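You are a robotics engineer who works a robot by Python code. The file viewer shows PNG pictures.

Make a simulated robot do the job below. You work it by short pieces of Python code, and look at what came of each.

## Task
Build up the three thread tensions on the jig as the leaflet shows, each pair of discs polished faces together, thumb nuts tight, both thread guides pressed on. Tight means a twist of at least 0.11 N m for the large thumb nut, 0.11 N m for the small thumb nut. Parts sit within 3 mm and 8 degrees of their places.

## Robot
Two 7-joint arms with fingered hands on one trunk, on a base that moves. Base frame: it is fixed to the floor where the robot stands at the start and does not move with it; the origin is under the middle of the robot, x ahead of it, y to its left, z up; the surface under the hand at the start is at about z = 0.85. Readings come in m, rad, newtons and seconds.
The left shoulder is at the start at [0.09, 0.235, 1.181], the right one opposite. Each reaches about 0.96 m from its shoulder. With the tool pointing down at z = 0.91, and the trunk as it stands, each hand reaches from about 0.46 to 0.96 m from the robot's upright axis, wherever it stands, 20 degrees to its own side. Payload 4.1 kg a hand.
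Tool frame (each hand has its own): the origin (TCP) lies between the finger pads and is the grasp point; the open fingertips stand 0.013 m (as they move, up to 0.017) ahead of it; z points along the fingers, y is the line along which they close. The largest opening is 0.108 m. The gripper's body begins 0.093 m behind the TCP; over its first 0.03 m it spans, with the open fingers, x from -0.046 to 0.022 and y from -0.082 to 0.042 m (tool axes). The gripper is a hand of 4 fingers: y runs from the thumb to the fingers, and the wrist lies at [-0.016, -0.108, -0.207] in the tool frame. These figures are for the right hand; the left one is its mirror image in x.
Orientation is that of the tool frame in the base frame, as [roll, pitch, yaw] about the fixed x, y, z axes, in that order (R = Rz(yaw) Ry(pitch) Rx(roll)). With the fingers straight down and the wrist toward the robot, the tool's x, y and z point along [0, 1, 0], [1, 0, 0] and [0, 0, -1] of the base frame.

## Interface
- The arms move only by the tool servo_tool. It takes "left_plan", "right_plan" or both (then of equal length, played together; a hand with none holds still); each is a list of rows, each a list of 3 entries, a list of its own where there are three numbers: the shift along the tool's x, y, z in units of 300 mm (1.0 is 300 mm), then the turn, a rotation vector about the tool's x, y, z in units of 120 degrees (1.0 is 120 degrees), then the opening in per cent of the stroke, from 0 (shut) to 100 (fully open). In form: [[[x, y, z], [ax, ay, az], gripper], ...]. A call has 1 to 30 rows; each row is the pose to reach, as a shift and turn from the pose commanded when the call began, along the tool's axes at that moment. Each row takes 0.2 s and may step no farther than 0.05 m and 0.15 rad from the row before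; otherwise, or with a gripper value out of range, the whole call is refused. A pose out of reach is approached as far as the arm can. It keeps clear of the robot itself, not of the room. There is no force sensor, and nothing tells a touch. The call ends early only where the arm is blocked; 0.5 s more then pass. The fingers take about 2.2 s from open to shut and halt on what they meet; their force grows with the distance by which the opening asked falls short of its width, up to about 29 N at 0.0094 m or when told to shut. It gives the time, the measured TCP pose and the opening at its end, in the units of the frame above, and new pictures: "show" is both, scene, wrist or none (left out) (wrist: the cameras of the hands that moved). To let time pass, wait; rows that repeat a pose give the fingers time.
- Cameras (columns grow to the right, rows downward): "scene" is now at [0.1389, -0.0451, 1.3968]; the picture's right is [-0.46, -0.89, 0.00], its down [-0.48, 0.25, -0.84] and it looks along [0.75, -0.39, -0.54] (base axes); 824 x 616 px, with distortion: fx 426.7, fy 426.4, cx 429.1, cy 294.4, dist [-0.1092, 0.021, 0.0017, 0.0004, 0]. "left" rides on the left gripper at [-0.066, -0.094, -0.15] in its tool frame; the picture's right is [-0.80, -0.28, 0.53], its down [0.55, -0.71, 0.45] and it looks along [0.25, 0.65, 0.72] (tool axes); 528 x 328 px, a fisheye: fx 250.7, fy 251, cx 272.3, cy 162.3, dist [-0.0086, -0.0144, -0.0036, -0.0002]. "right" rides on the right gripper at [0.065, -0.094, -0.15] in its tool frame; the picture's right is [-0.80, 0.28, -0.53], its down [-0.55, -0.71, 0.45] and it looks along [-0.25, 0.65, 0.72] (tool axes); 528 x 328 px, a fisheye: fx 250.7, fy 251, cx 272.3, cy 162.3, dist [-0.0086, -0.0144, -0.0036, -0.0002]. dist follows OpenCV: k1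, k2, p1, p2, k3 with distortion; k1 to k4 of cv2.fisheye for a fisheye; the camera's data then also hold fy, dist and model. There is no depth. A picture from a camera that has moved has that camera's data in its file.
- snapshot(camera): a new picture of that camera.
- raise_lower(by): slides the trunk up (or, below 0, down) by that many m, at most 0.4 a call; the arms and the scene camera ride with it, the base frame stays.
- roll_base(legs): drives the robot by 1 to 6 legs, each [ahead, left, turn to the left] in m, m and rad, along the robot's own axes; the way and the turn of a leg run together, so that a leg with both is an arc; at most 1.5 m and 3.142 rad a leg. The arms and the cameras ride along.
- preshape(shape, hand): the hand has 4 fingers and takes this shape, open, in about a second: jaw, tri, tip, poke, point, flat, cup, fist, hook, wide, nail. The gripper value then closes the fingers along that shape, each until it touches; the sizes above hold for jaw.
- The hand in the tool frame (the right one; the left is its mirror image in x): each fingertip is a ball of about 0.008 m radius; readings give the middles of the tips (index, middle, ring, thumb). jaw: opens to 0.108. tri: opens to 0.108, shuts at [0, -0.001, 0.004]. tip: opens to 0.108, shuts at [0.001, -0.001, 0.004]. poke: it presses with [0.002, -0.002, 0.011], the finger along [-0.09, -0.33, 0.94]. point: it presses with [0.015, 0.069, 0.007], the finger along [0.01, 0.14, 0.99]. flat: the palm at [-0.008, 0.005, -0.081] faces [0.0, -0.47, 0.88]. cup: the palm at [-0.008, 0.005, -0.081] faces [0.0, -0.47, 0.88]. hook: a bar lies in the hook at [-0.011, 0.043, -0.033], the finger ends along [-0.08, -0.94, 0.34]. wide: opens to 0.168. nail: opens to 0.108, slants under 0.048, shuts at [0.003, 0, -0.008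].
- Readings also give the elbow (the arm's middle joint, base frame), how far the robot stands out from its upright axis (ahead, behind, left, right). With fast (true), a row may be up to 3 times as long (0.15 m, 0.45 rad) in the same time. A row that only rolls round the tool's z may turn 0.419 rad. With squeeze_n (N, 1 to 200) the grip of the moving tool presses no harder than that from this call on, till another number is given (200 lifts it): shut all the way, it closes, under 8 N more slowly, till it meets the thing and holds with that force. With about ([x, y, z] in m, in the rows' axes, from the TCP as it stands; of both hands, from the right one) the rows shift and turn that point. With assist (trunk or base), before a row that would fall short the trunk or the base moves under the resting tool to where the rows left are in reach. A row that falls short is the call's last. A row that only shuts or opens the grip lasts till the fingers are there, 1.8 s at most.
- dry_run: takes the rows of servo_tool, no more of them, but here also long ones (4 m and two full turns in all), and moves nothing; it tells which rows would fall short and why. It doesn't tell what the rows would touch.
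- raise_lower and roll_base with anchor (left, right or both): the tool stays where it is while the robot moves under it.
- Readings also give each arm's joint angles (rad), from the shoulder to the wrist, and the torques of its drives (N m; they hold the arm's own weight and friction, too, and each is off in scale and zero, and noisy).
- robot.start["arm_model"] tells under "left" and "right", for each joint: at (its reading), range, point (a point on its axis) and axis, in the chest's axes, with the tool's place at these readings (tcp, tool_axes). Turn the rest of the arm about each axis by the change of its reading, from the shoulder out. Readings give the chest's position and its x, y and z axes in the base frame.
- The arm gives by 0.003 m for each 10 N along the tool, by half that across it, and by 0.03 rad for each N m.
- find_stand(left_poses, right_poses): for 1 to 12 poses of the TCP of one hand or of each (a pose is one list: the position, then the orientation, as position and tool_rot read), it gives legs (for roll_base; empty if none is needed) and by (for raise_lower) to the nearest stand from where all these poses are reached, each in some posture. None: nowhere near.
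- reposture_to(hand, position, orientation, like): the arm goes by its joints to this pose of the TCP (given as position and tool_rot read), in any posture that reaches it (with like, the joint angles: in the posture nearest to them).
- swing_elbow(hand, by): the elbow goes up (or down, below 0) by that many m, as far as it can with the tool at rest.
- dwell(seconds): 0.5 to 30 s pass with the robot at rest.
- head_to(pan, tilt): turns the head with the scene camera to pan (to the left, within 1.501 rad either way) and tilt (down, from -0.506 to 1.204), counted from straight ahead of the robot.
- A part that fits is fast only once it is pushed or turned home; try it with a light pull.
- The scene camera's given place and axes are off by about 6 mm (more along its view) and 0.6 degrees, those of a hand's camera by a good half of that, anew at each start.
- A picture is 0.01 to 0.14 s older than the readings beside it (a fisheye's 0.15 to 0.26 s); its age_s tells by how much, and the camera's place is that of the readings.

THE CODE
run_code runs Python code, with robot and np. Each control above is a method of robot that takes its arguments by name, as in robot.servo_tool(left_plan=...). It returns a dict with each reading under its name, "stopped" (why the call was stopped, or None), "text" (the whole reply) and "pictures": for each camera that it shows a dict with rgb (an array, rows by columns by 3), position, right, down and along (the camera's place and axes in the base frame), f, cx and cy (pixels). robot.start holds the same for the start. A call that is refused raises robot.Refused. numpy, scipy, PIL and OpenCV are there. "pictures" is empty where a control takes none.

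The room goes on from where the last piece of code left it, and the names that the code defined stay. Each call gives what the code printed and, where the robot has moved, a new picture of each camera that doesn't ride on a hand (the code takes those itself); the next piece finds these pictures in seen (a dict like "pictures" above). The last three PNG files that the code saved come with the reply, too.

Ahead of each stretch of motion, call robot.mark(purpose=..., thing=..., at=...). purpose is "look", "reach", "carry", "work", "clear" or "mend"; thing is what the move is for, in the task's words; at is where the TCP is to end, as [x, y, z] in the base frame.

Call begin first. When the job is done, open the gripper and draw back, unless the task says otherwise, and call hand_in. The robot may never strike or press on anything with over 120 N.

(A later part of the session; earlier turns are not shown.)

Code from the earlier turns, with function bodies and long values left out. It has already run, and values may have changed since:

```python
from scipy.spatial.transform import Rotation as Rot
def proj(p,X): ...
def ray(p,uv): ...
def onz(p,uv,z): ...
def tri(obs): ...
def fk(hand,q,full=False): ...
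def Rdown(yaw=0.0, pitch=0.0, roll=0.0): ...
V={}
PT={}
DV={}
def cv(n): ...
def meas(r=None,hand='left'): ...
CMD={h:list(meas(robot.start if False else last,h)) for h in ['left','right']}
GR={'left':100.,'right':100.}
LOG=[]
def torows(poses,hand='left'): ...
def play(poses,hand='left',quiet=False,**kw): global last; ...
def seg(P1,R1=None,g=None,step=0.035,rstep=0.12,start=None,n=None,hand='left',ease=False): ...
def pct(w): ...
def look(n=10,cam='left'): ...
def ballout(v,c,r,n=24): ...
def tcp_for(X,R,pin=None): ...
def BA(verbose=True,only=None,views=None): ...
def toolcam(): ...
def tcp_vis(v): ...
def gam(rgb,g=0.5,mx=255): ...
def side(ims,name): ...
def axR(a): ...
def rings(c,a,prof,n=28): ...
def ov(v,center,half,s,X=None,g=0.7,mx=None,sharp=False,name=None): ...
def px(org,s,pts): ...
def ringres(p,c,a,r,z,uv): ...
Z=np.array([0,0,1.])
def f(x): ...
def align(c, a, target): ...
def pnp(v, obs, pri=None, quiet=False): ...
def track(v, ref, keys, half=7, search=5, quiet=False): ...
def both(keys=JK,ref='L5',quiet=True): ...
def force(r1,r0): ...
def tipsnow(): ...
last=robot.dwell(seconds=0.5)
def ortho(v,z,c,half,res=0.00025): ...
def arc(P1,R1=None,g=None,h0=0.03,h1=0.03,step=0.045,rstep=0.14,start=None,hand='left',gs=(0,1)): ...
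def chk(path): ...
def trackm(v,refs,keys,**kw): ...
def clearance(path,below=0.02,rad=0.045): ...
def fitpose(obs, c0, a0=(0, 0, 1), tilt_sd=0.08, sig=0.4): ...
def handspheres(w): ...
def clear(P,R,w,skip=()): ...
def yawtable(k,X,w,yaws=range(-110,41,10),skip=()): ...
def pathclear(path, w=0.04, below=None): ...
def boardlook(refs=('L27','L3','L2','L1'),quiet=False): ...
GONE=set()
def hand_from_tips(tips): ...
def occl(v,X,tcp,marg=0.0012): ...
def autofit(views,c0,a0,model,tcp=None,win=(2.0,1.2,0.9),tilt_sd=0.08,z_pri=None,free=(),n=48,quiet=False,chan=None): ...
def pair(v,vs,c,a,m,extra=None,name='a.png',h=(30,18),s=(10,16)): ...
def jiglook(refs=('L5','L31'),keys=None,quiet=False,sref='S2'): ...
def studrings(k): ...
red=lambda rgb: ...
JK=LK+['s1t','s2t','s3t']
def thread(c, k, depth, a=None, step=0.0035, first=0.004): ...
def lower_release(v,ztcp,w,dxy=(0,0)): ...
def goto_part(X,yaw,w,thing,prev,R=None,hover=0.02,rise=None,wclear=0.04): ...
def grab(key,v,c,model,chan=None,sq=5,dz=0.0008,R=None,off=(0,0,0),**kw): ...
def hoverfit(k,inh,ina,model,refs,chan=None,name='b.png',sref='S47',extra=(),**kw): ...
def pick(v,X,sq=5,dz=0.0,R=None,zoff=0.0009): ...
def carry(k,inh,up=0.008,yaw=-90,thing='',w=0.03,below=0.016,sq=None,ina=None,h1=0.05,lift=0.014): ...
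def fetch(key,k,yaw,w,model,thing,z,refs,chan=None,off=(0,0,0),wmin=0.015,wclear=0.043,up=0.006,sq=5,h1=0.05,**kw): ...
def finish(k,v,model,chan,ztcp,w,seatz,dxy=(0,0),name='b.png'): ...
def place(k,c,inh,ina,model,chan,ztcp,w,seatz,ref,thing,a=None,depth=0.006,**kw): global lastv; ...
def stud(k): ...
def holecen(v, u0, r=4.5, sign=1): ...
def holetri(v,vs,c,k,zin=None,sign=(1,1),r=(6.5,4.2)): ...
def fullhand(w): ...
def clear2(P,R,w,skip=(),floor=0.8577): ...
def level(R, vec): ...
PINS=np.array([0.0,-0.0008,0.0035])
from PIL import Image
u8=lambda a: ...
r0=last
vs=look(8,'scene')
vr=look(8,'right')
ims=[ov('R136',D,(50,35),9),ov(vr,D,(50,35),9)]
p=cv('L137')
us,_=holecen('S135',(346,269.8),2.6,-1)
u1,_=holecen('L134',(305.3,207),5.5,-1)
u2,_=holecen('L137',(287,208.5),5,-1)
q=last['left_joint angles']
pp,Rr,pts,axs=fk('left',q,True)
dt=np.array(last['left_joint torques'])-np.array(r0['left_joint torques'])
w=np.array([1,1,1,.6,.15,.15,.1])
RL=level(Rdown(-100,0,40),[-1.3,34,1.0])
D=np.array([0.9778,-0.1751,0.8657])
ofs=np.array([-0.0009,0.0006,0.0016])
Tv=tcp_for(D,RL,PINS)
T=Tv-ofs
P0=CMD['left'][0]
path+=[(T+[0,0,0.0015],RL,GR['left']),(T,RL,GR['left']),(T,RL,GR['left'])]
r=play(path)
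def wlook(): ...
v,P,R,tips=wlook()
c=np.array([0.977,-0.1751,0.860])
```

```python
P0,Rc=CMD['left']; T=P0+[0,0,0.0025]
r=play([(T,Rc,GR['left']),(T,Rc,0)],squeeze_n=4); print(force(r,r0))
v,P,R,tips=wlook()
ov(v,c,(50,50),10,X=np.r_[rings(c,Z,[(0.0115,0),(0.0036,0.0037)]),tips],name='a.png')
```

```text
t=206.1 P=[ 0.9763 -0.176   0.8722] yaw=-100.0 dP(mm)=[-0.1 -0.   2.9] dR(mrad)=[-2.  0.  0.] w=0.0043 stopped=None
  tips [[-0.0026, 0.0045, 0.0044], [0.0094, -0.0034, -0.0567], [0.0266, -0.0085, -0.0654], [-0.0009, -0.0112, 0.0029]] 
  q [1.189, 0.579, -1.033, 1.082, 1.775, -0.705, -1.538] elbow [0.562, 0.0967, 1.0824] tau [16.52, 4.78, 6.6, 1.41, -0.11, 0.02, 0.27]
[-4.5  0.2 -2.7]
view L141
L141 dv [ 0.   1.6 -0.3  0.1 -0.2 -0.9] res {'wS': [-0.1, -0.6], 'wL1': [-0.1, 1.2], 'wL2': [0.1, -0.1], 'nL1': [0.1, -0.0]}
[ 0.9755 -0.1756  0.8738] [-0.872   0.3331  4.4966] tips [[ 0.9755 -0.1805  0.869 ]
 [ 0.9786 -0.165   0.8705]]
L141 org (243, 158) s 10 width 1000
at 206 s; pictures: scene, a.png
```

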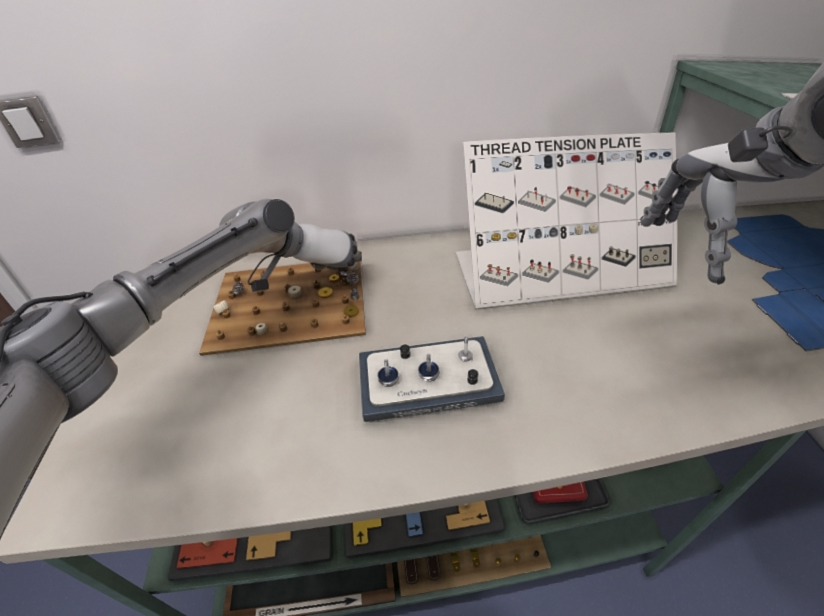

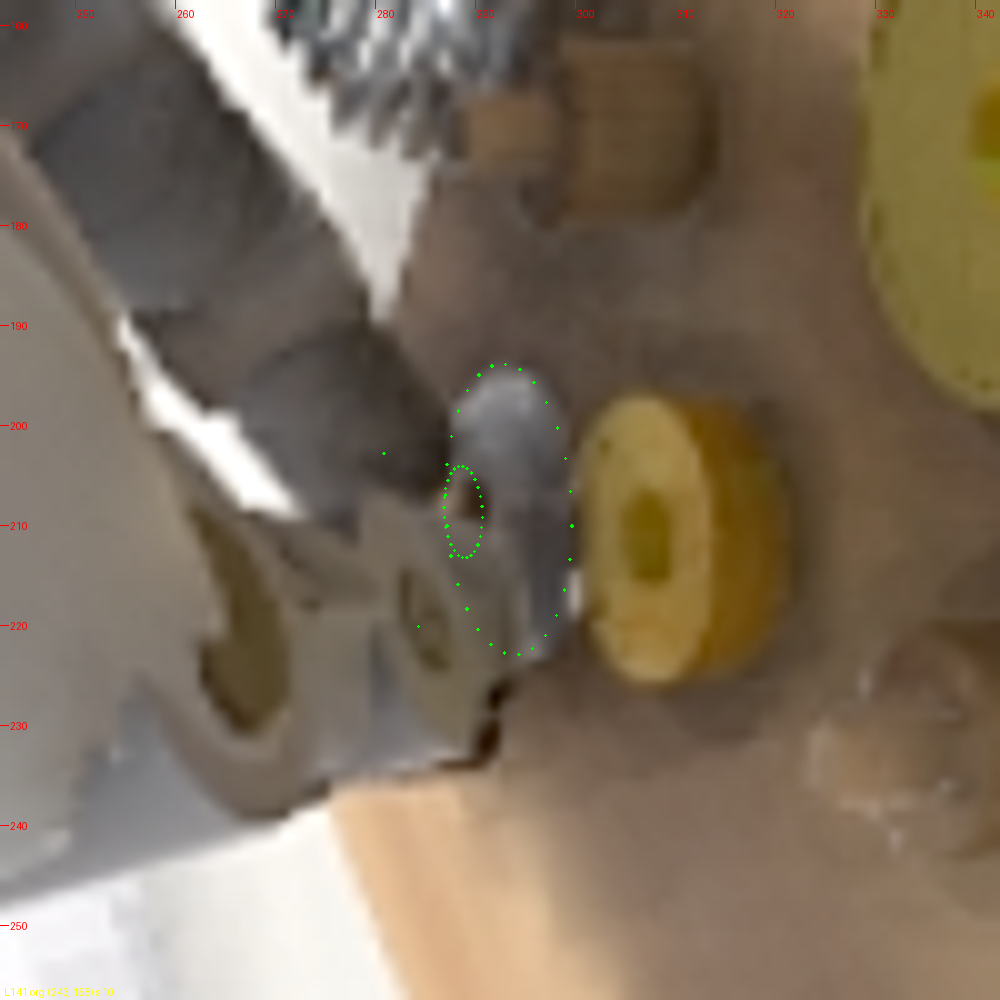

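```python
print(last['text'])
def rowsto(P,R,g=50,hand='left'): return torows([(np.array(P),R,g)],hand)
for yaw in (-60,-75,-90):
    for lean in (0,8):
        d=robot.dry_run(left_plan=rowsto([0.977,-0.175,0.861],Rdown(yaw,0,lean))); print(yaw,lean,d['text'].split('\n')[0][:400])
eul=lambda R: Rot.from_matrix(R).as_euler('xyz').tolist()
print(robot.find_stand(left_poses=[[0.977,-0.175,0.861]+eul(Rdown(-80)),[0.977,-0.175,0.90]+eul(Rdown(-80))]))
```

```text
time_s: 206.1
left_position: [0.9763, -0.176, 0.8722]
left_tool_rot: [3.077, -0.697, -0.133]
left_grip_width: 0.0043
left_shape: tip
left_fingertips: [[-0.0026, 0.0045, 0.0044], [0.0094, -0.0034, -0.0567], [0.0266, -0.0085, -0.0654], [-0.0009, -0.0112, 0.0029]]
left_joint angles: [1.189, 0.579, -1.033, 1.082, 1.775, -0.705, -1.538]
left_joint torques: [16.52, 4.78, 6.6, 1.41, -0.11, 0.02, 0.27]
left_elbow: [0.562, 0.0967, 1.0824]
right_position: [0.6308, -0.609, 1.1107]
right_tool_rot: [-3.139, -0.001, 1.572]
right_grip_width: 0.1075
right_shape: jaw
right_fingertips: [[0.009, 0.0608, 0.004], [-0.0098, 0.0622, 0.0039], [-0.0276, 0.0619, -0.0004], [-0.007, -0.0608, 0.0018]]
right_joint angles: [0.757, 1.597, -0.269, 2.03, -1.684, 1.422, -2.463]
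right_joint torques: [11.04, 12.71, 7.42, -1.6, 0.33, -0.52, 0.0]
right_elbow: [0.2981, -0.8572, 1.2218]
left joints allow a turn about the tool's z of: [0.873, -0.349]
trunk travel left (down, up): [-0.675, 0.265]
robot x, y, heading: [0.1139, -0.2478, 0.001]
stands out: [0.877, 0.289, 0.427, 0.678]
chest position: [0.1214, -0.2525, 1.1654]
chest axes: [[1.0, 0.0004, -0.0037], [-0.0003, 1.0, 0.0012], [0.0037, -0.0012, 1.0]]
head pan, tilt: [-0.122, 0.7]
-60 0 left hand would fall short: row 1 (row 1: the arm is stretched; short by 0.001 m and 0.122 rad; the last pose is in reach with the trunk moved by -0.1 m; with assist the robot looks for a place from which the rows are in reach)
-60 8 every row is in reach
-75 0 left hand would fall short: row 1 (row 1: the arm is stretched; short by 0.004 m and 0.314 rad; no clear posture reaches the last pose from here; it does with the base 0.1 m ahead and 0.0 to the left; it does with the tool turned by [0.14, -0.506, 0.0] rad about the base axes; with assist the robot looks for a place from which the rows are in reach)
-75 8 left hand would fall short: row 1 (row 1: the arm is stretched; short by 0.002 m and 0.07 rad; the last pose is in reach with the trunk moved by -0.1 m; with assist the robot looks for a place from which the rows are in reach)
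-90 0 left hand would fall short: row 1 (row 1: the arm is stretched; short by 0.005 m and 0.367 rad; no clear posture reaches the last pose from here; it does with the base 0.2 m ahead and 0.0 to the left; with assist the robot looks for a place from which the rows are in reach)
-90 8 left hand would fall short: row 1 (row 1: the arm is stretched; short by 0.003 m and 0.227 rad; no clear posture reaches the last pose from here; it does with the base 0.1 m ahead and 0.0 to the left; it does with the tool turned by [0.0, -0.524, 0.0] rad about the base axes; with assist the robot looks for a place from which the rows are in reach)
{'stopped': None, 'text': 'legs: [[0.075, 0.0, 0.0], [0.0, 0.0, -0.524]]\nby: -0.1', 'legs': [[0.075, 0.0, 0.0], [0.0, 0.0, -0.524]], 'by': -0.1, 'pictures': {}}
at 206 s; pictures: scene
```

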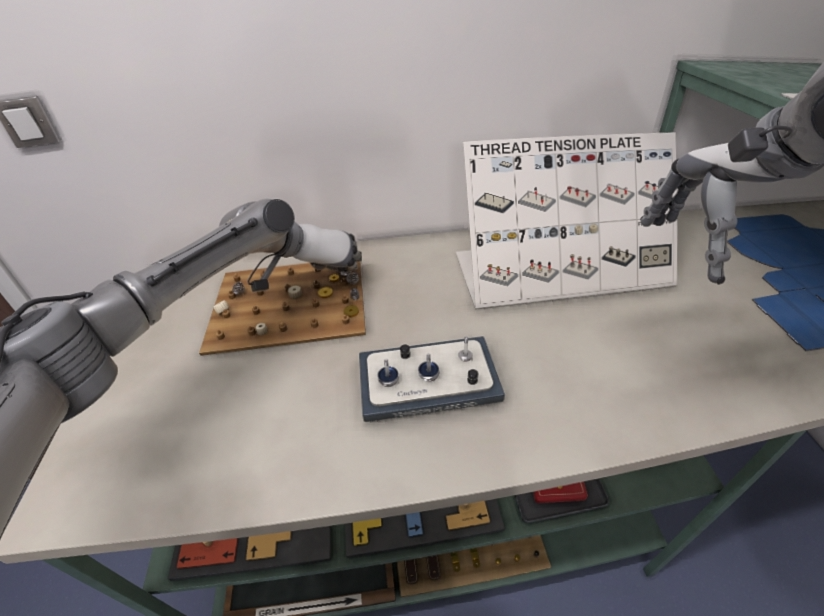

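```python
p=cv('S135')
print(onz(p,np.array([[0,556],[200,528],[400,497],[600,463],[820,423]],float),0.85))
print(robot.start['text'][:1500])
for k in ['S0','S1','S2']: print(k,V[k]['position'])
Image.fromarray(u8(V['S0']['rgb'])).save('a.png'); Image.fromarray(u8(V['S1']['rgb'])).save('b.png')
print(sorted(set(tuple(l[4]['stands out']) for l in LOG if 'stands out' in l[4]))[:5])
```

```text
[[ 0.4685  0.2568  0.85  ]
 [ 0.4849  0.0027  0.85  ]
 [ 0.4988 -0.2497  0.85  ]
 [ 0.5055 -0.5219  0.85  ]
 [ 0.5035 -0.8904  0.85  ]]
time_s: 0.0
left_position: [0.646, 0.1901, 1.1474]
left_tool_rot: [-3.141, -0.001, 1.569]
left_grip_width: 0.1074
left_shape: jaw
left_fingertips: [[-0.0091, 0.0604, 0.0043], [0.01, 0.0621, 0.0039], [0.0281, 0.0619, 0.0001], [0.0069, -0.0613, 0.0015]]
left_joint angles: [1.154, 0.782, -0.471, 2.046, 0.958, -1.993, 1.035]
left_joint torques: [14.73, 5.15, 8.21, 0.26, -0.91, 0.45, 0.14]
left_elbow: [0.416, 0.4296, 1.1181]
right_position: [0.5144, -0.359, 1.1111]
right_tool_rot: [-3.139, 0.001, 1.572]
right_grip_width: 0.1075
right_shape: jaw
right_fingertips: [[0.009, 0.0608, 0.004], [-0.0098, 0.0622, 0.0039], [-0.0276, 0.0619, -0.0004], [-0.007, -0.0608, 0.0018]]
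right_joint angles: [0.75, 1.597, -0.269, 2.032, -1.688, 1.415, -2.463]
right_joint torques: [10.5, 13.37, 7.84, -1.35, 0.44, -0.47, 0.02]
right_elbow: [0.1811, -0.6032, 1.2243]
trunk travel left (down, up): [-0.675, 0.265]
robot x, y, heading: [-0.0002, -0.0007, -0.0]
stands out: [0.728, 0.289, 0.507, 0.678]
chest position: [0.0045, -0.0023, 1.1679]
chest axes: [[1.0, 0.0, -0.0038], [0.0, 1.0, 0.001], [0.0038, -0.001, 1.0]]
head pan, tilt: [-0.482, 0.564]
S0 [ 0.1389 -0.0451  1.3968]
S1 [ 0.255  -0.2949  1.3968]
S2 [ 0.2603 -0.2624  1.3843]
[(0.594, 0.289, 0.374, 0.677), (0.595, 0.289, 0.373, 0.678), (0.595, 0.289, 0.374, 0.678), (0.595, 0.289, 0.381, 0.678), (0.595, 0.289, 0.382, 0.678)]
at 206 s; pictures: a.png, b.png
```

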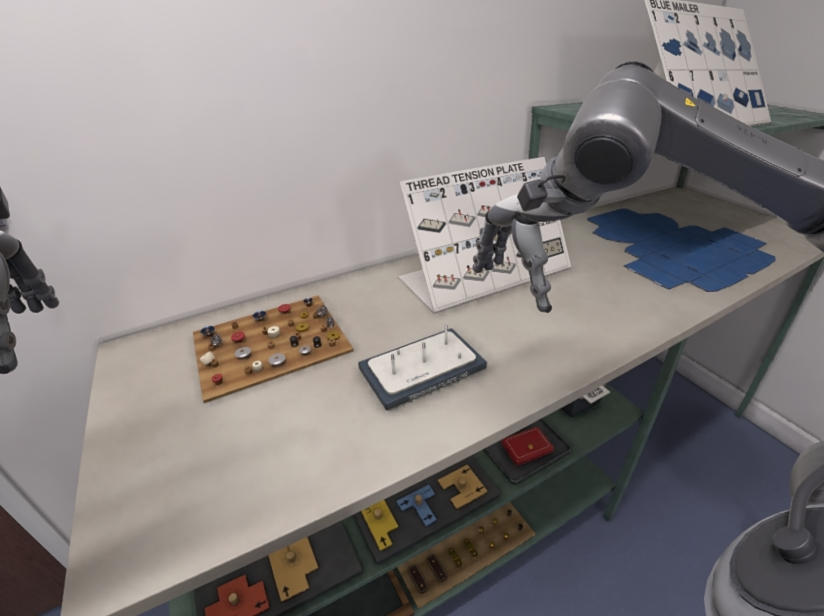

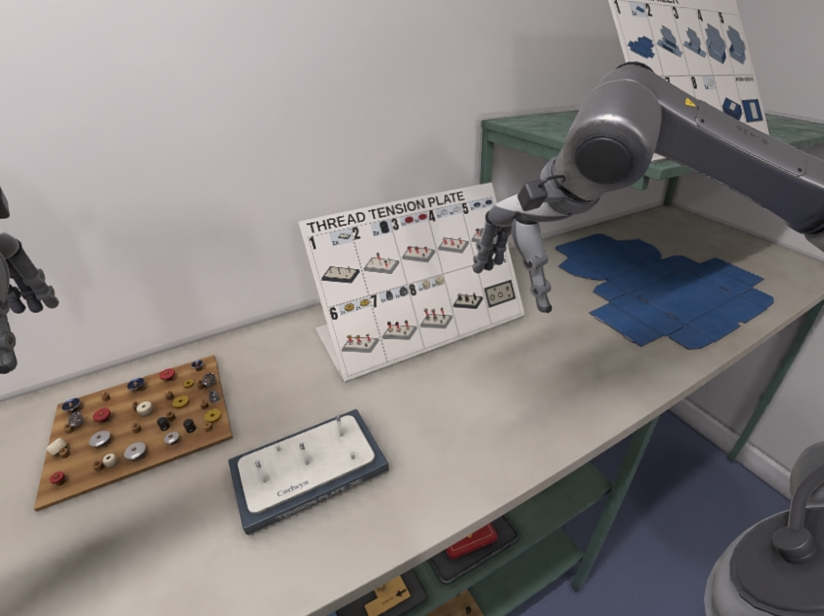

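```python
P0,Rc=CMD['left']; RN=Rdown(-82)
T=np.array([0.917,-0.175,0.925])
robot.mark(purpose='mend',thing='small upper disc',at=T.tolist())
path=seg(P0+[0,0,0.022],n=2)
path+=arc(T,RN,pct(0.03),h0=0.03,h1=0.0,start=path[-1])
print([clear2(p_[0],p_[1],0.02) for p_ in path[1:]])
assert chk(path)
play(path)
robot.mark(purpose='look',thing='room between the base and the bench',at=T.tolist())
r=robot.head_to(pan=-0.12,tilt=1.2); last=r
pd=r['pictures']['scene']; Image.fromarray(pd['rgb']).save('a.png'); print(pd['position'],pd['along'])
```

```text
[[('pin34', np.float64(11.7)), ('peg34', np.float64(14.8)), ('cL2', np.float64(18.9))], [('pin34', np.float64(18.5)), ('cL2', np.float64(22.3)), ('peg34', np.float64(22.6))], [('cL2', np.float64(23.5)), ('pin34', np.float64(27.0)), ('peg34', np.float64(31.1))], [('cL2', np.float64(23.6)), ('wS', np.float64(36.5)), ('pin34', np.float64(36.6))], [('cL2', np.float64(23.4)), ('pin24', np.float64(36.0)), ('peg24', np.float64(40.9))], [('cL2', np.float64(24.2)), ('pin24', np.float64(36.7)), ('peg24', np.float64(42.4))], [('cL2', np.float64(26.3)), ('pin24', np.float64(39.1)), ('cS', np.float64(43.8))], [('cL2', np.float64(28.5)), ('cS', np.float64(40.4)), ('pin24', np.float64(41.6))], [('cL2', np.float64(30.2)), ('cS', np.float64(38.5)), ('pin24', np.float64(42.8))], [('cL2', np.float64(31.0)), ('cS', np.float64(37.6)), ('pin24', np.float64(43.4))], [('cL2', np.float64(31.2)), ('cS', np.float64(37.4)), ('pin24', np.float64(43.6))], [('cL2', np.float64(31.3)), ('cS', np.float64(37.4)), ('pin24', np.float64(43.6))]]
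13 every row is in reach
t=209.2 P=[ 0.9167 -0.1752  0.9245] yaw=-82.0 dP(mm)=[-0.3 -0.2 -0.5] dR(mrad)=[-2.  1.  0.] w=0.028 stopped=None
  tips [[-0.0002, 0.0228, 0.0053], [0.0091, -0.0037, -0.0508], [0.0275, -0.0067, -0.0602], [0.0007, -0.0229, 0.003]] 
  q [1.414, 0.494, -1.096, 0.813, 1.913, -1.203, -0.948] elbow [0.5855, 0.0422, 1.1596] tau [20.07, 5.7, 6.92, 0.94, -0.02, 0.27, 0.12]
[ 0.2298 -0.2592  1.3482] [ 0.3548 -0.0426 -0.934 ]
at 210 s; pictures: scene, a.png
```

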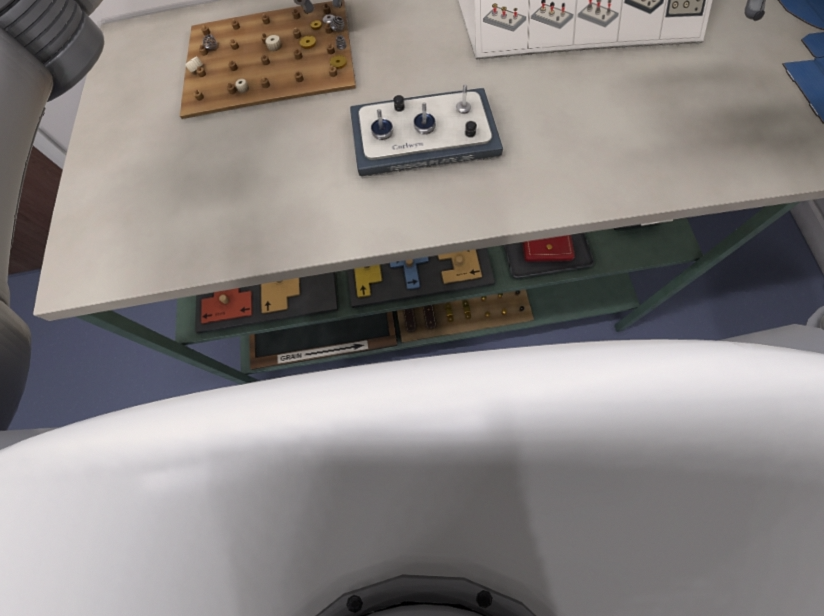

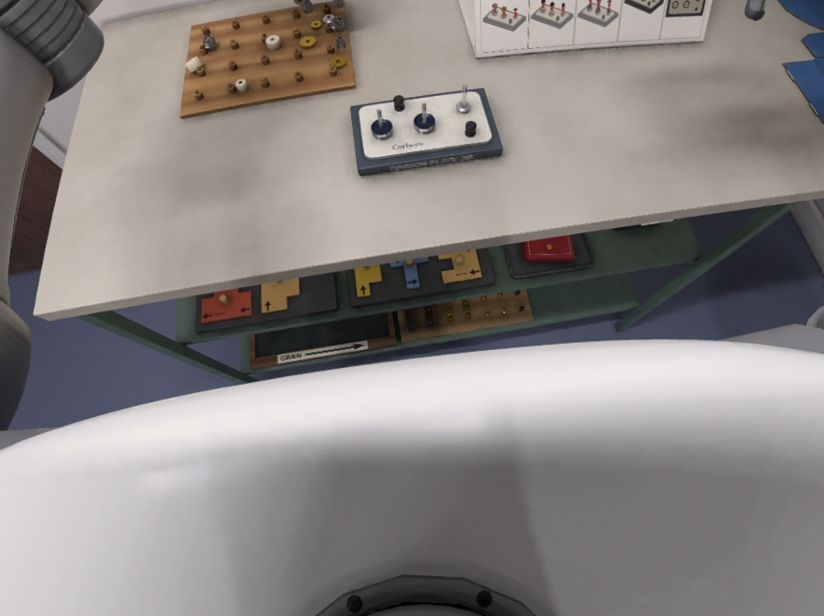

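```python
print(onz(pd,np.array([[620,330],[430,352]],float),0.0))
side([Image.fromarray(u8(V[k]['rgb'])).resize((924,574)) for k in ('R0','L0')],'a.png')
print(V['R0']['position'],V['L0']['position'])
print(np.array([ray(V['R0'],u) for u in [(264,327),(100,327),(430,327),(50,250),(500,250)]]).round(2))
```

```text
[[ 0.538  -0.9396  0.    ]
 [ 0.5443 -0.2994  0.    ]]
[ 0.4207 -0.2946  1.2609] [0.5535 0.1255 1.2992]
[[[ 0.07 -0.51 -0.86]]

 [[-0.21  0.02 -0.98]]

 [[ 0.14 -0.91 -0.4 ]]

 [[-0.07  0.31 -0.95]]

 [[ 0.36 -0.93 -0.11]]]
at 210 s; pictures: a.png
```

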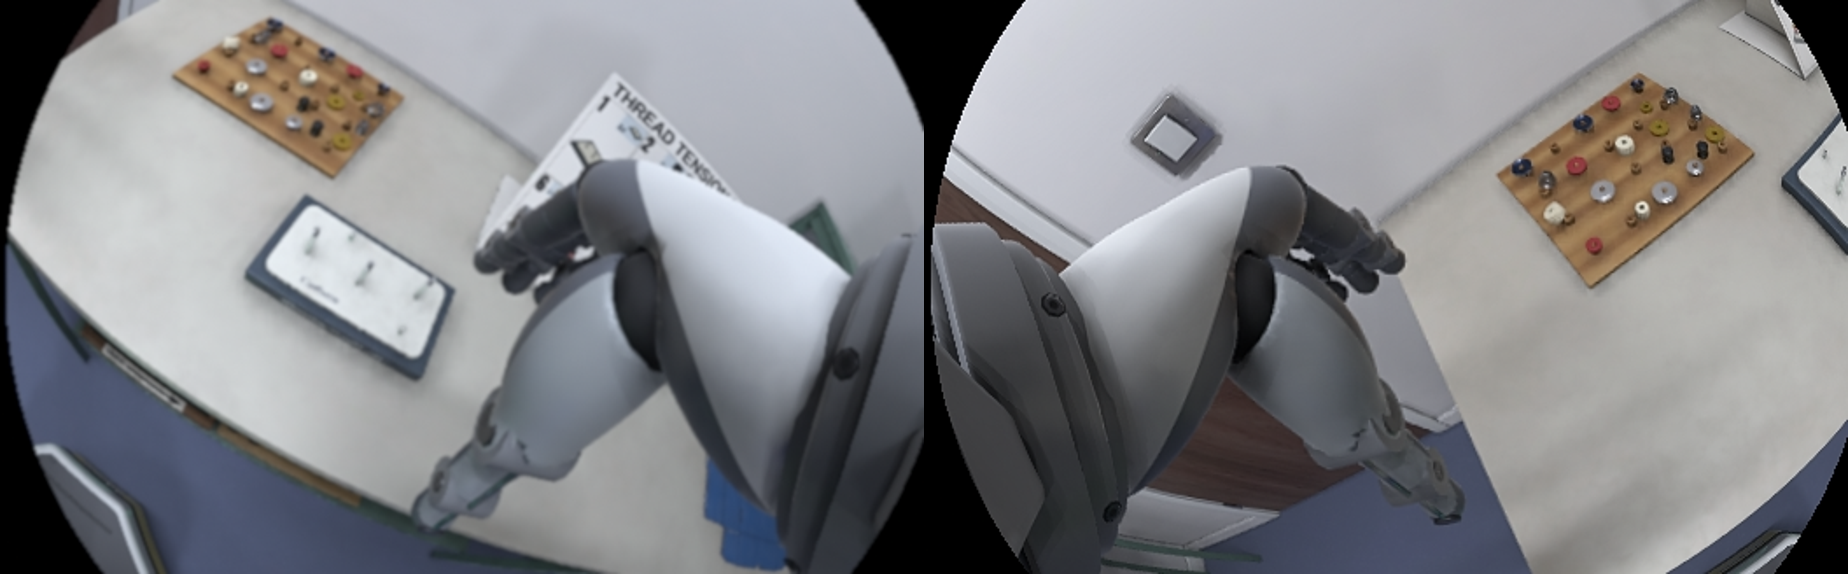

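```python
for z in (0.05,0.2,0.35): print(z,onz(V['R0'],np.array([[55,447],[140,510],[165,565]],float)/1.75,z).round(3).tolist())
for z in (0.15,0.3): print(z,onz(V['R0'],np.array([[180,420],[360,515]],float)/1.75,z).round(3).tolist())
```

```text
0.05 [[0.236, 0.177, 0.05], [0.262, -0.117, 0.05], [0.165, -0.233, 0.05]]
0.2 [[0.259, 0.118, 0.2], [0.282, -0.139, 0.2], [0.197, -0.241, 0.2]]
0.35 [[0.282, 0.06, 0.35], [0.301, -0.161, 0.35], [0.229, -0.248, 0.35]]
0.15 [[0.531, -0.116, 0.15], [0.555, -0.619, 0.15]]
0.3 [[0.516, -0.14, 0.3], [0.537, -0.575, 0.3]]
at 210 s; pictures: none, as the robot has not moved
```

```python
robot.mark(purpose='mend',thing='small upper disc',at=[0.977,-0.175,0.925])
r=robot.head_to(pan=-0.10,tilt=0.76)
r=robot.roll_base(legs=[[0.06,0,0]]); print(r['stopped'],r['time_s'],r['robot x, y, heading'],r['chest position'])
r=robot.preshape(shape='nail',hand='left'); last=r
CMD['left']=list(meas(r,'left')); GR['left']=100
print(r['text']); print(CMD['left'])
```

```text
None 213.5 [0.1749, -0.2481, -0.0] [0.1807, -0.251, 1.17]
time_s: 214.4
left_position: [0.9771, -0.1746, 0.9249]
left_tool_rot: [-3.141, 0.001, 0.14]
left_grip_width: 0.1014
left_shape: nail
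left_fingertips: [[0.0001, 0.0612, 0.0034], [0.0091, -0.0037, -0.0508], [0.0275, -0.0067, -0.0602], [0.0071, -0.0601, 0.0017]]
left_joint angles: [1.414, 0.492, -1.096, 0.813, 1.913, -1.203, -0.948]
left_joint torques: [20.17, 5.71, 6.8, 0.99, -0.05, 0.53, 0.15]
left_elbow: [0.6456, 0.0423, 1.1538]
right_position: [0.6899, -0.61, 1.1109]
right_tool_rot: [-3.139, -0.001, 1.573]
right_grip_width: 0.1075
right_shape: jaw
right_fingertips: [[0.009, 0.0608, 0.004], [-0.0098, 0.0622, 0.0039], [-0.0276, 0.0619, -0.0004], [-0.007, -0.0608, 0.0018]]
right_joint angles: [0.747, 1.599, -0.269, 2.037, -1.688, 1.414, -2.459]
right_joint torques: [9.77, 12.52, 7.65, -1.58, 0.43, -0.48, 0.0]
right_elbow: [0.3612, -0.8567, 1.2263]
trunk travel left (down, up): [-0.677, 0.263]
robot x, y, heading: [0.1748, -0.2481, -0.0]
stands out: [0.856, 0.289, 0.366, 0.679]
chest position: [0.1808, -0.2516, 1.169]
chest axes: [[1.0, 0.0005, -0.0045], [-0.0005, 1.0, 0.0015], [0.0045, -0.0015, 1.0]]
head pan, tilt: [-0.099, 0.761]
[array([ 0.9771, -0.1746,  0.9249]), array([[ 0.9902,  0.1395, -0.0011],
       [ 0.1395, -0.9902,  0.0004],
       [-0.001 , -0.0006, -1.    ]])]
at 214 s; pictures: scene
```

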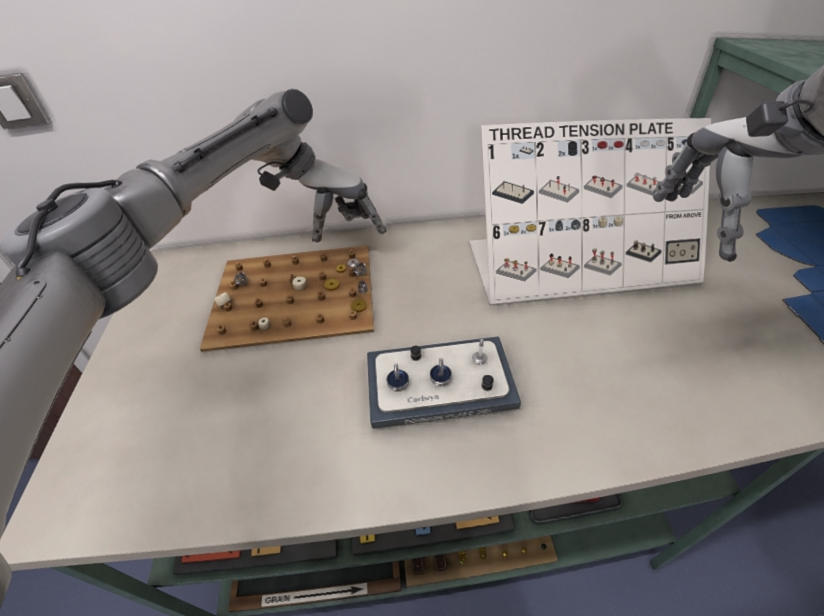

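```python
CMD['left']=[np.array([0.9777,-0.1750,0.925]),Rdown(-82)]
T=np.array([0.9745,-0.1755,0.890])
path=[(p_,R_,pct(0.034)) for p_,R_,_ in seg(T,n=8,ease=True)]
path+=[path[-1]]
assert chk(path)
play(path,squeeze_n=5)
v=look(12); vs=look(8,'scene')
print([ (k,proj(cv(v),PT[k]).round(1)) for k in ['wS','wL1','wL2','nL1']])
ims=[ov(v,c,(70,55),8,X=np.r_[rings(c,Z,[(0.0115,0),(0.0036,0.0037)]),[PT['wS'],PT['wL1']]]),ov(vs,c+[0,0,.01],(28,36),12,X=[c+[0,0,.0037],PT['wS'],PT['wL1']])]; side(ims,'a.png')
```

```text
9 every row is in reach
t=216.7 P=[ 0.9743 -0.1751  0.8895] yaw=-82.0 dP(mm)=[-0.2  0.4 -0.5] dR(mrad)=[ 1. -1.  0.] w=0.0364 stopped=None
  tips [[-0.0009, 0.0233, -0.0086], [0.0091, -0.0037, -0.0508], [0.0275, -0.0067, -0.0602], [0.0012, -0.0278, -0.0092]] 
  q [1.365, 0.475, -1.093, 0.812, 1.888, -1.169, -0.969] elbow [0.6422, 0.039, 1.1351] tau [19.62, 5.2, 6.76, 0.77, 0.02, 0.42, 0.19]
view L142
view S143
[('wS', array([[319.3, 236.6]])), ('wL1', array([[377.8, 232.4]])), ('wL2', array([[421.8, 140.7]])), ('nL1', array([[393.2, 314. ]]))]
L142 org (221, 166) s 8 width 1120
S143 org (325, 221) s 12 width 672
at 217 s; pictures: scene, a.png
```

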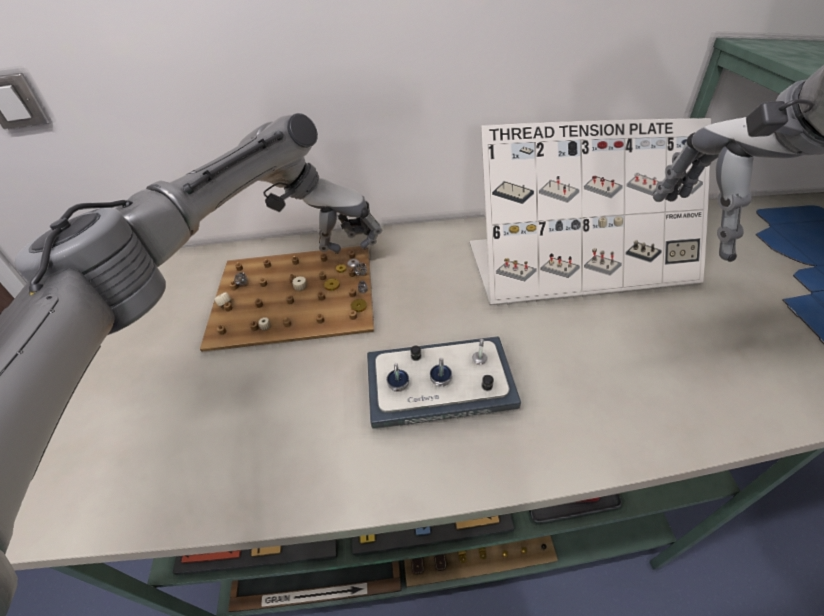

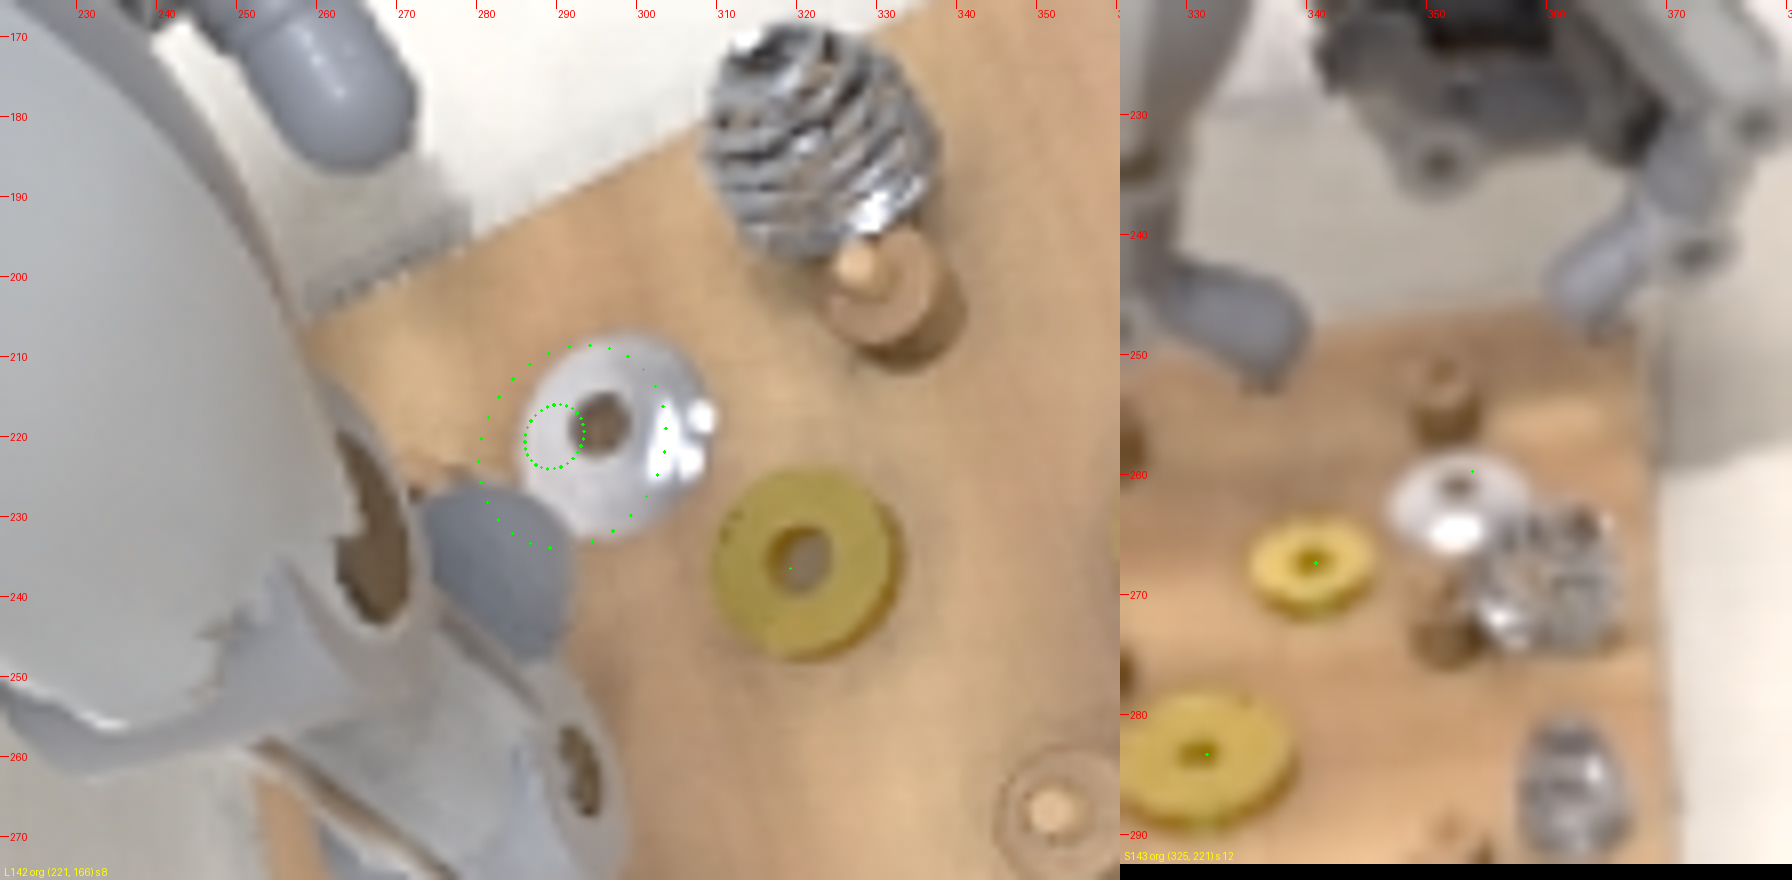

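```python
v,vs='L142','S143'
o=trackm(v,['L132','L126','L41','L106'],['wS','wL1','wL2','nL1','nS']); pnp(v,o,pri=np.r_[[.002]*3,[.002]*3])
o2=track(vs,'S47',['wS','wL1','wL2','nL1','nS']+JK,5,4); pnp(vs,o2)
P,R=tcp_vis(v); print(P,(P-CMD['left'][0])*1000)
u1,_=holecen(v,(295.5,218.5),6,-1); us,_=holecen(vs,(352.6,261),2.6,-1); h,e=tri([(cv(v),u1),(cv(vs),us)]); print(h,e, onz(cv(v),u1,0.8635))
tips=P+np.array(last['left_fingertips'])[[0,3]]@R.T; print(tips)
c=h-[0,0,.0037]
ims=[ov(v,c,(70,55),8,X=np.r_[rings(c,Z,[(0.0115,0),(0.0036,0.0037)]),[PT['wS'],PT['wL1']],tips]),ov(vs,c+[0,0,.025],(36,27),16,X=np.r_[[c+[0,0,.0037],PT['wS']],tips],sharp=True)]; side(ims,'a.png')
```

```text
L142 dv [ 1.4  0.6 -0.8  0.2  0.1 -1. ] res {'wS': [0.1, -0.1], 'wL1': [0.2, 0.2], 'wL2': [0.1, -0.1], 'nL1': [-0.5, -0.1]}
S143 dv [ 0.   0.1 -0.2  0.5  0.2 -0.9] res {'nS': [0.2, -0.1], 'tC': [0.0, -0.1], 'tw': [0.1, -0.1], 'tn': [-0.2, -0.2], 'kFR': [0.0, -0.1], 'kFL': [-0.0, 0.2], 'kBL': [-0.1, -0.1], 's1t': [-0.0, 0.1], 's3t': [0.0, 3.0]}
[ 0.9739 -0.1753  0.8908] [-0.6451  0.2034  0.8074]
[ 0.9723 -0.1732  0.864 ] [array([-0.18, -0.12]), array([-0.06,  0.08])] [[ 0.9723 -0.1733  0.8635]]
[[ 0.9761 -0.1985  0.8995]
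 [ 0.9712 -0.1476  0.8999]]
L142 org (227, 164) s 8 width 1120
S143 org (315, 225) s 16 width 1152
at 217 s; pictures: none, as the robot has not moved
```

View a.png

```text
The path a.png is not an absolute path, it should start with `/`. Maybe you meant /a.png?
```

```python
o2.pop('s3t'); pnp(vs,o2,quiet=True)
ims=[ov(v,c,(55,50),7,X=np.r_[rings(c,Z,[(0.0115,0),(0.0036,0.0037)]),[PT['wS'],PT['wL1']],tips]),ov(vs,c+[0,0,.025],(34,25),16,X=np.r_[[c+[0,0,.0037],PT['wS']],tips],sharp=True)]; side(ims,'d.png')
```

```text
L142 org (242, 169) s 7 width 770
S143 org (317, 227) s 16 width 1088
at 217 s; pictures: d.png
```

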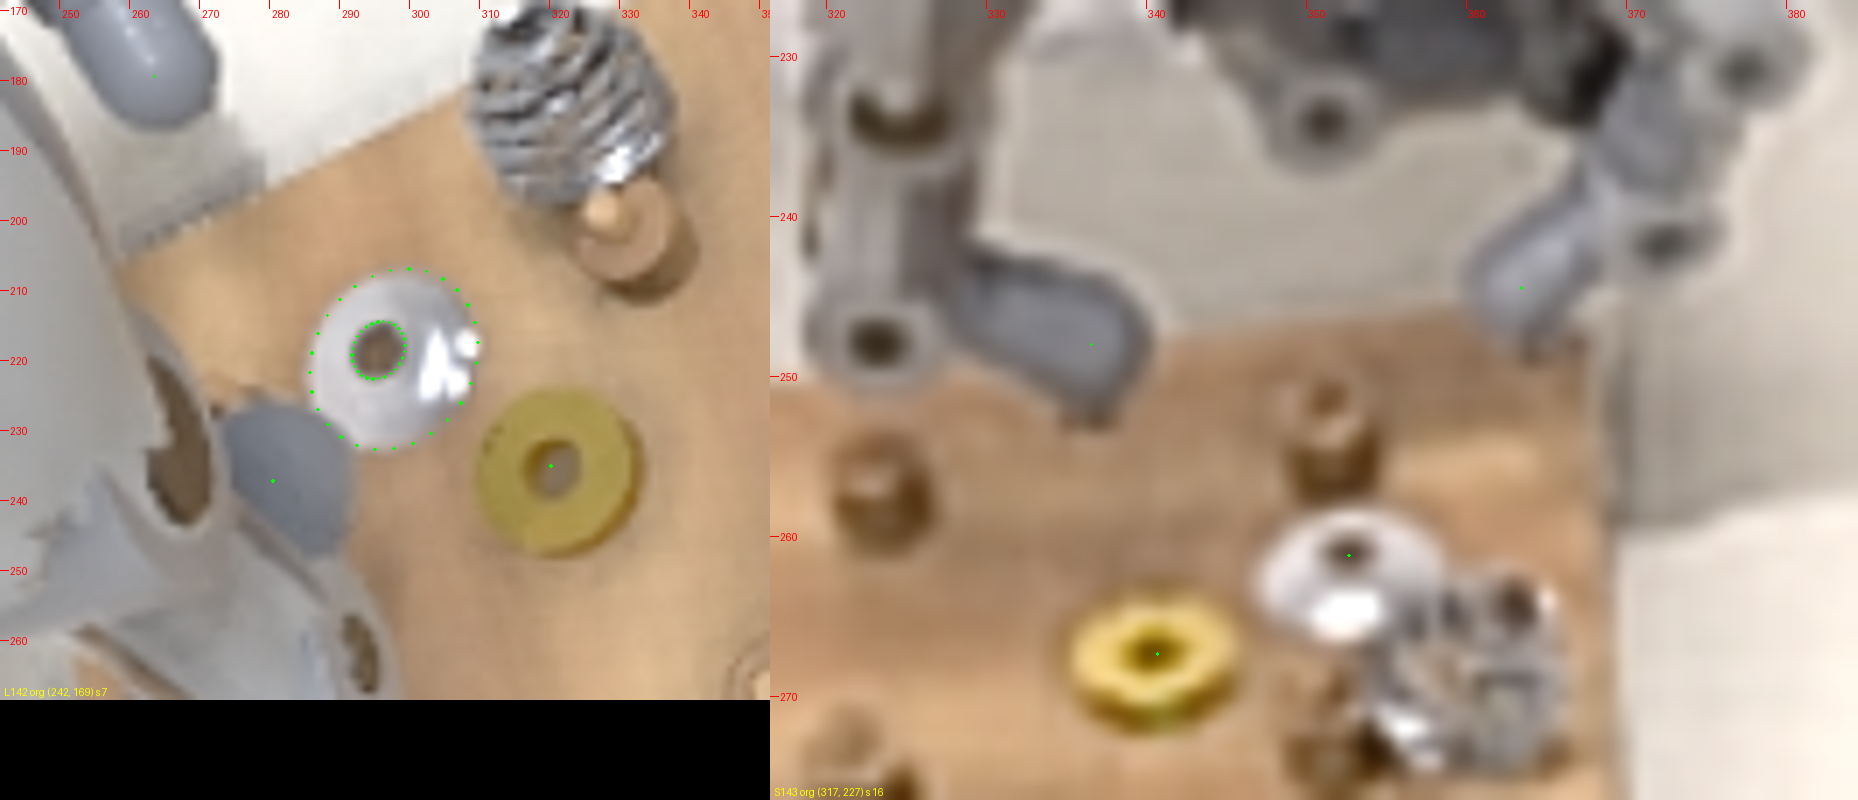

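```python
RN=Rdown(-94); D=np.array([0.9724,-0.1732,0.0]); ofs=np.array([-0.0006,0.0002,0.0008])
T=D-RN@np.array([-0.0008,-0.0045,0])-ofs; T[2]=0.8572
robot.mark(purpose='mend',thing='small upper disc',at=T.tolist())
g=pct(0.027)
path=[(p_,R_,g) for p_,R_,_ in seg(T+[0,0,0.018],RN,n=3)]
path+=[(T+[0,0,dz],RN,g) for dz in (0.011,0.006,0.0025,0.0005,0,0)]
assert chk(path)
r0=last; r=play(path); print(force(r,r0))
v=look(12); o=trackm(v,['L142'],['wS','wL1','wL2','nL1']); pnp(v,o,pri=np.r_[[.002]*3,[.002]*3])
vs=look(8,'scene'); pnp(vs,track(vs,'S143',['wS','wL1','wL2','nL1','nS','tC','tw','tn','kFR','kFL','kBL'],5,3),quiet=True)
P,R=tcp_vis(v); tips=P+np.array(last['left_fingertips'])[[0,3]]@R.T; print(P,(P-CMD['left'][0])*1000,tips)
ims=[ov(v,c,(55,50),7,X=np.r_[rings(c,Z,[(0.0115,0),(0.0036,0.0037)]),[PT['wS'],PT['wL1']],tips]),ov(vs,c+[0,0,.01],(34,25),16,X=np.r_[[c+[0,0,.0037],PT['wS']],tips],sharp=True)]; side(ims,'d.png')
```

```text
9 left hand would fall short: row 3, 4, 5, 6, 7, 8, 9 (row 3: the arm is stretched; short by 0.005 m and 0.07 rad; the last pose is in reach with the trunk moved by -0.1 m; with assist the robot looks for a place from which the rows are in reach)
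Traceback (most recent call last):
  File "code106", line 7, in <module>
    assert chk(path)
           ~~~^^^^^^
AssertionError
at 217 s; pictures: scene
```

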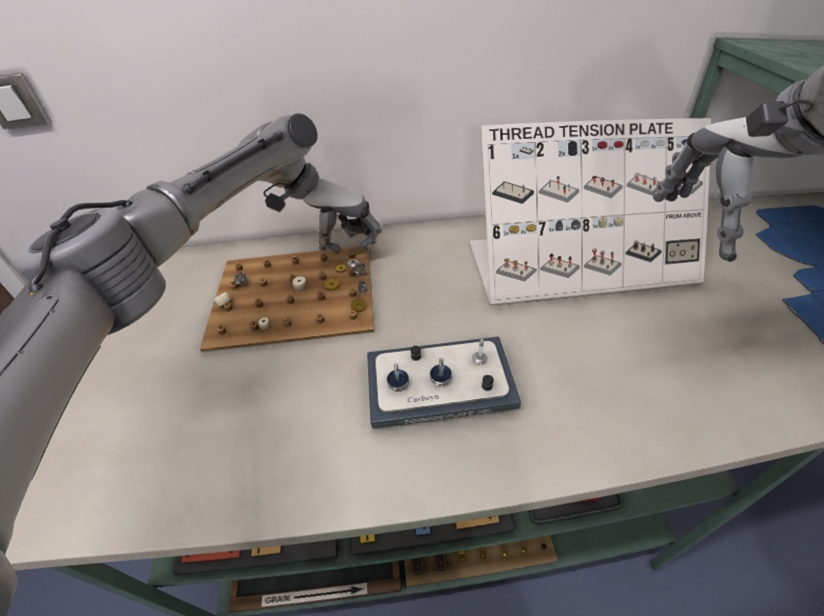

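```python
for yaw in (-86,-88,-90,-92):
    for lean in (0,2,4):
        d=robot.dry_run(left_plan=rowsto(T,Rdown(yaw,0,lean))); print(yaw,lean,d['text'].split('\n')[0][:120])
```

```text
-86 0 every row is in reach
-86 2 every row is in reach
-86 4 every row is in reach
-88 0 every row is in reach
-88 2 every row is in reach
-88 4 every row is in reach
-90 0 left hand would fall short: row 1 (row 1: the arm is stretched; short by 0.004 m and 0.017 rad; the last pose is in reac
-90 2 every row is in reach
-90 4 every row is in reach
-92 0 left hand would fall short: row 1 (row 1: the arm is stretched; short by 0.008 m and 0.035 rad; the last pose is in reac
-92 2 every row is in reach
-92 4 every row is in reach
at 217 s; pictures: scene
```

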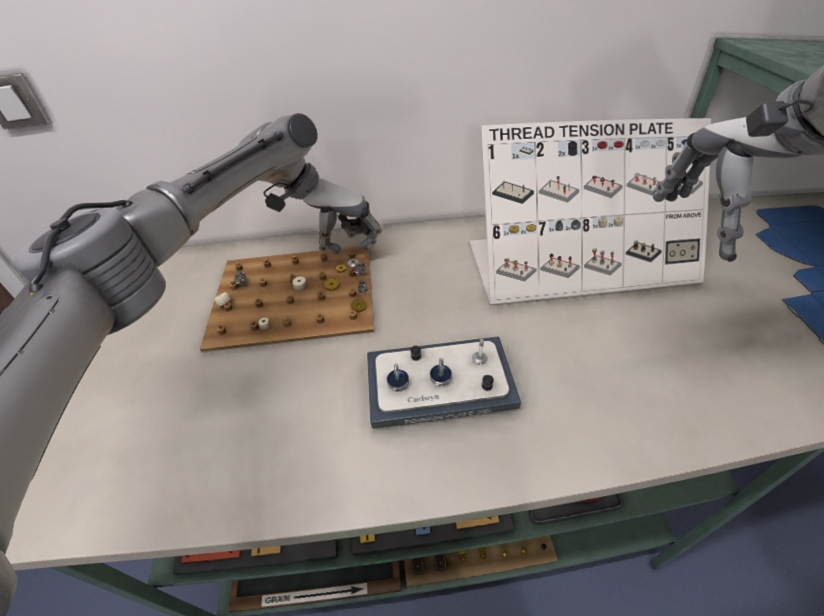

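```python
RN=Rdown(-90,0,3); D=np.array([0.9728,-0.1732,0.0])
T=D-RN@np.array([-0.0008,-0.0045,0])-ofs; T[2]=0.8572
robot.mark(purpose='mend',thing='small upper disc',at=T.tolist())
g=pct(0.027)
path=[(p_,R_,g) for p_,R_,_ in seg(T+[0,0,0.018],RN,n=3)]
path+=[(T+[0,0,dz],RN,g) for dz in (0.011,0.006,0.0025,0.0005,0,0)]
assert chk(path)
r0=last; r=play(path); print(force(r,r0))
SK=['wS','wL1','wL2','nL1','nS','tC','tw','tn','kFR','kFL','kBL']
def look2(refs,keys=None,sref='S143',n=12):
    v=look(n); o=trackm(v,list(refs),[k for k in (keys or ['wS','wL1','wL2','nL1','nS']) if k not in GONE]); 
    if len(o)>=2: pnp(v,o,pri=np.r_[[.002]*3,[.002]*3])
    else: DV[v]=DV[refs[0]].copy(); print('few points',o)
    vs=look(6,'scene'); pnp(vs,track(vs,sref,[k for k in SK if k not in GONE],5,3),quiet=True)
    P,R=tcp_vis(v); tips=P+np.array(last['left_fingertips'])[[0,3]]@R.T; print('tcp',P,((P-CMD['left'][0])*1000).round(1),'tips',tips.tolist())
    return v,vs,P,R,tips
v,vs,P,R,tips=look2(['L142'])
ims=[ov(v,c,(55,50),7,X=np.r_[rings(c,Z,[(0.0115,0),(0.0036,0.0037)]),[PT['wS'],PT['wL1']],tips]),ov(vs,c+[0,0,.01],(34,25),16,X=np.r_[[c+[0,0,.0037],PT['wS']],tips],sharp=True)]; side(ims,'d.png')
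```

```text
9 every row is in reach
t=218.8 P=[ 0.9738 -0.1783  0.8588] yaw=-90.0 dP(mm)=[-0.4 -0.4  1.6] dR(mrad)=[-4. -3. -0.] w=0.0272 stopped=None
  tips [[-0.0021, 0.0214, -0.0079], [0.0091, -0.0037, -0.0508], [0.0275, -0.0072, -0.0596], [0.0007, -0.022, -0.0079]] 
  q [1.342, 0.401, -1.049, 0.686, 1.876, -1.211, -1.199] elbow [0.6441, 0.0154, 1.121] tau [18.72, 5.68, 4.42, 1.75, -0.24, 0.14, 0.17]
[-0.7  0.9 -1.4]
view L144
L144 dv [ 0.6  0.  -0.5  0.1 -0.1 -0.8] res {'wS': [-0.0, 0.1], 'wL1': [0.1, -0.0], 'wL2': [0.1, 0.0], 'nL1': [-0.1, -0.0]}
view S145
tcp [ 0.9741 -0.1783  0.8601] [-0.1 -0.4  2.9] tips [[0.9716289513152883, -0.19970496592505688, 0.8679315855536506], [0.9743744182091507, -0.1563014952955516, 0.8678976908876915]]
L144 org (225, 161) s 7 width 770
S145 org (318, 233) s 16 width 1088
at 219 s; pictures: scene, d.png
```

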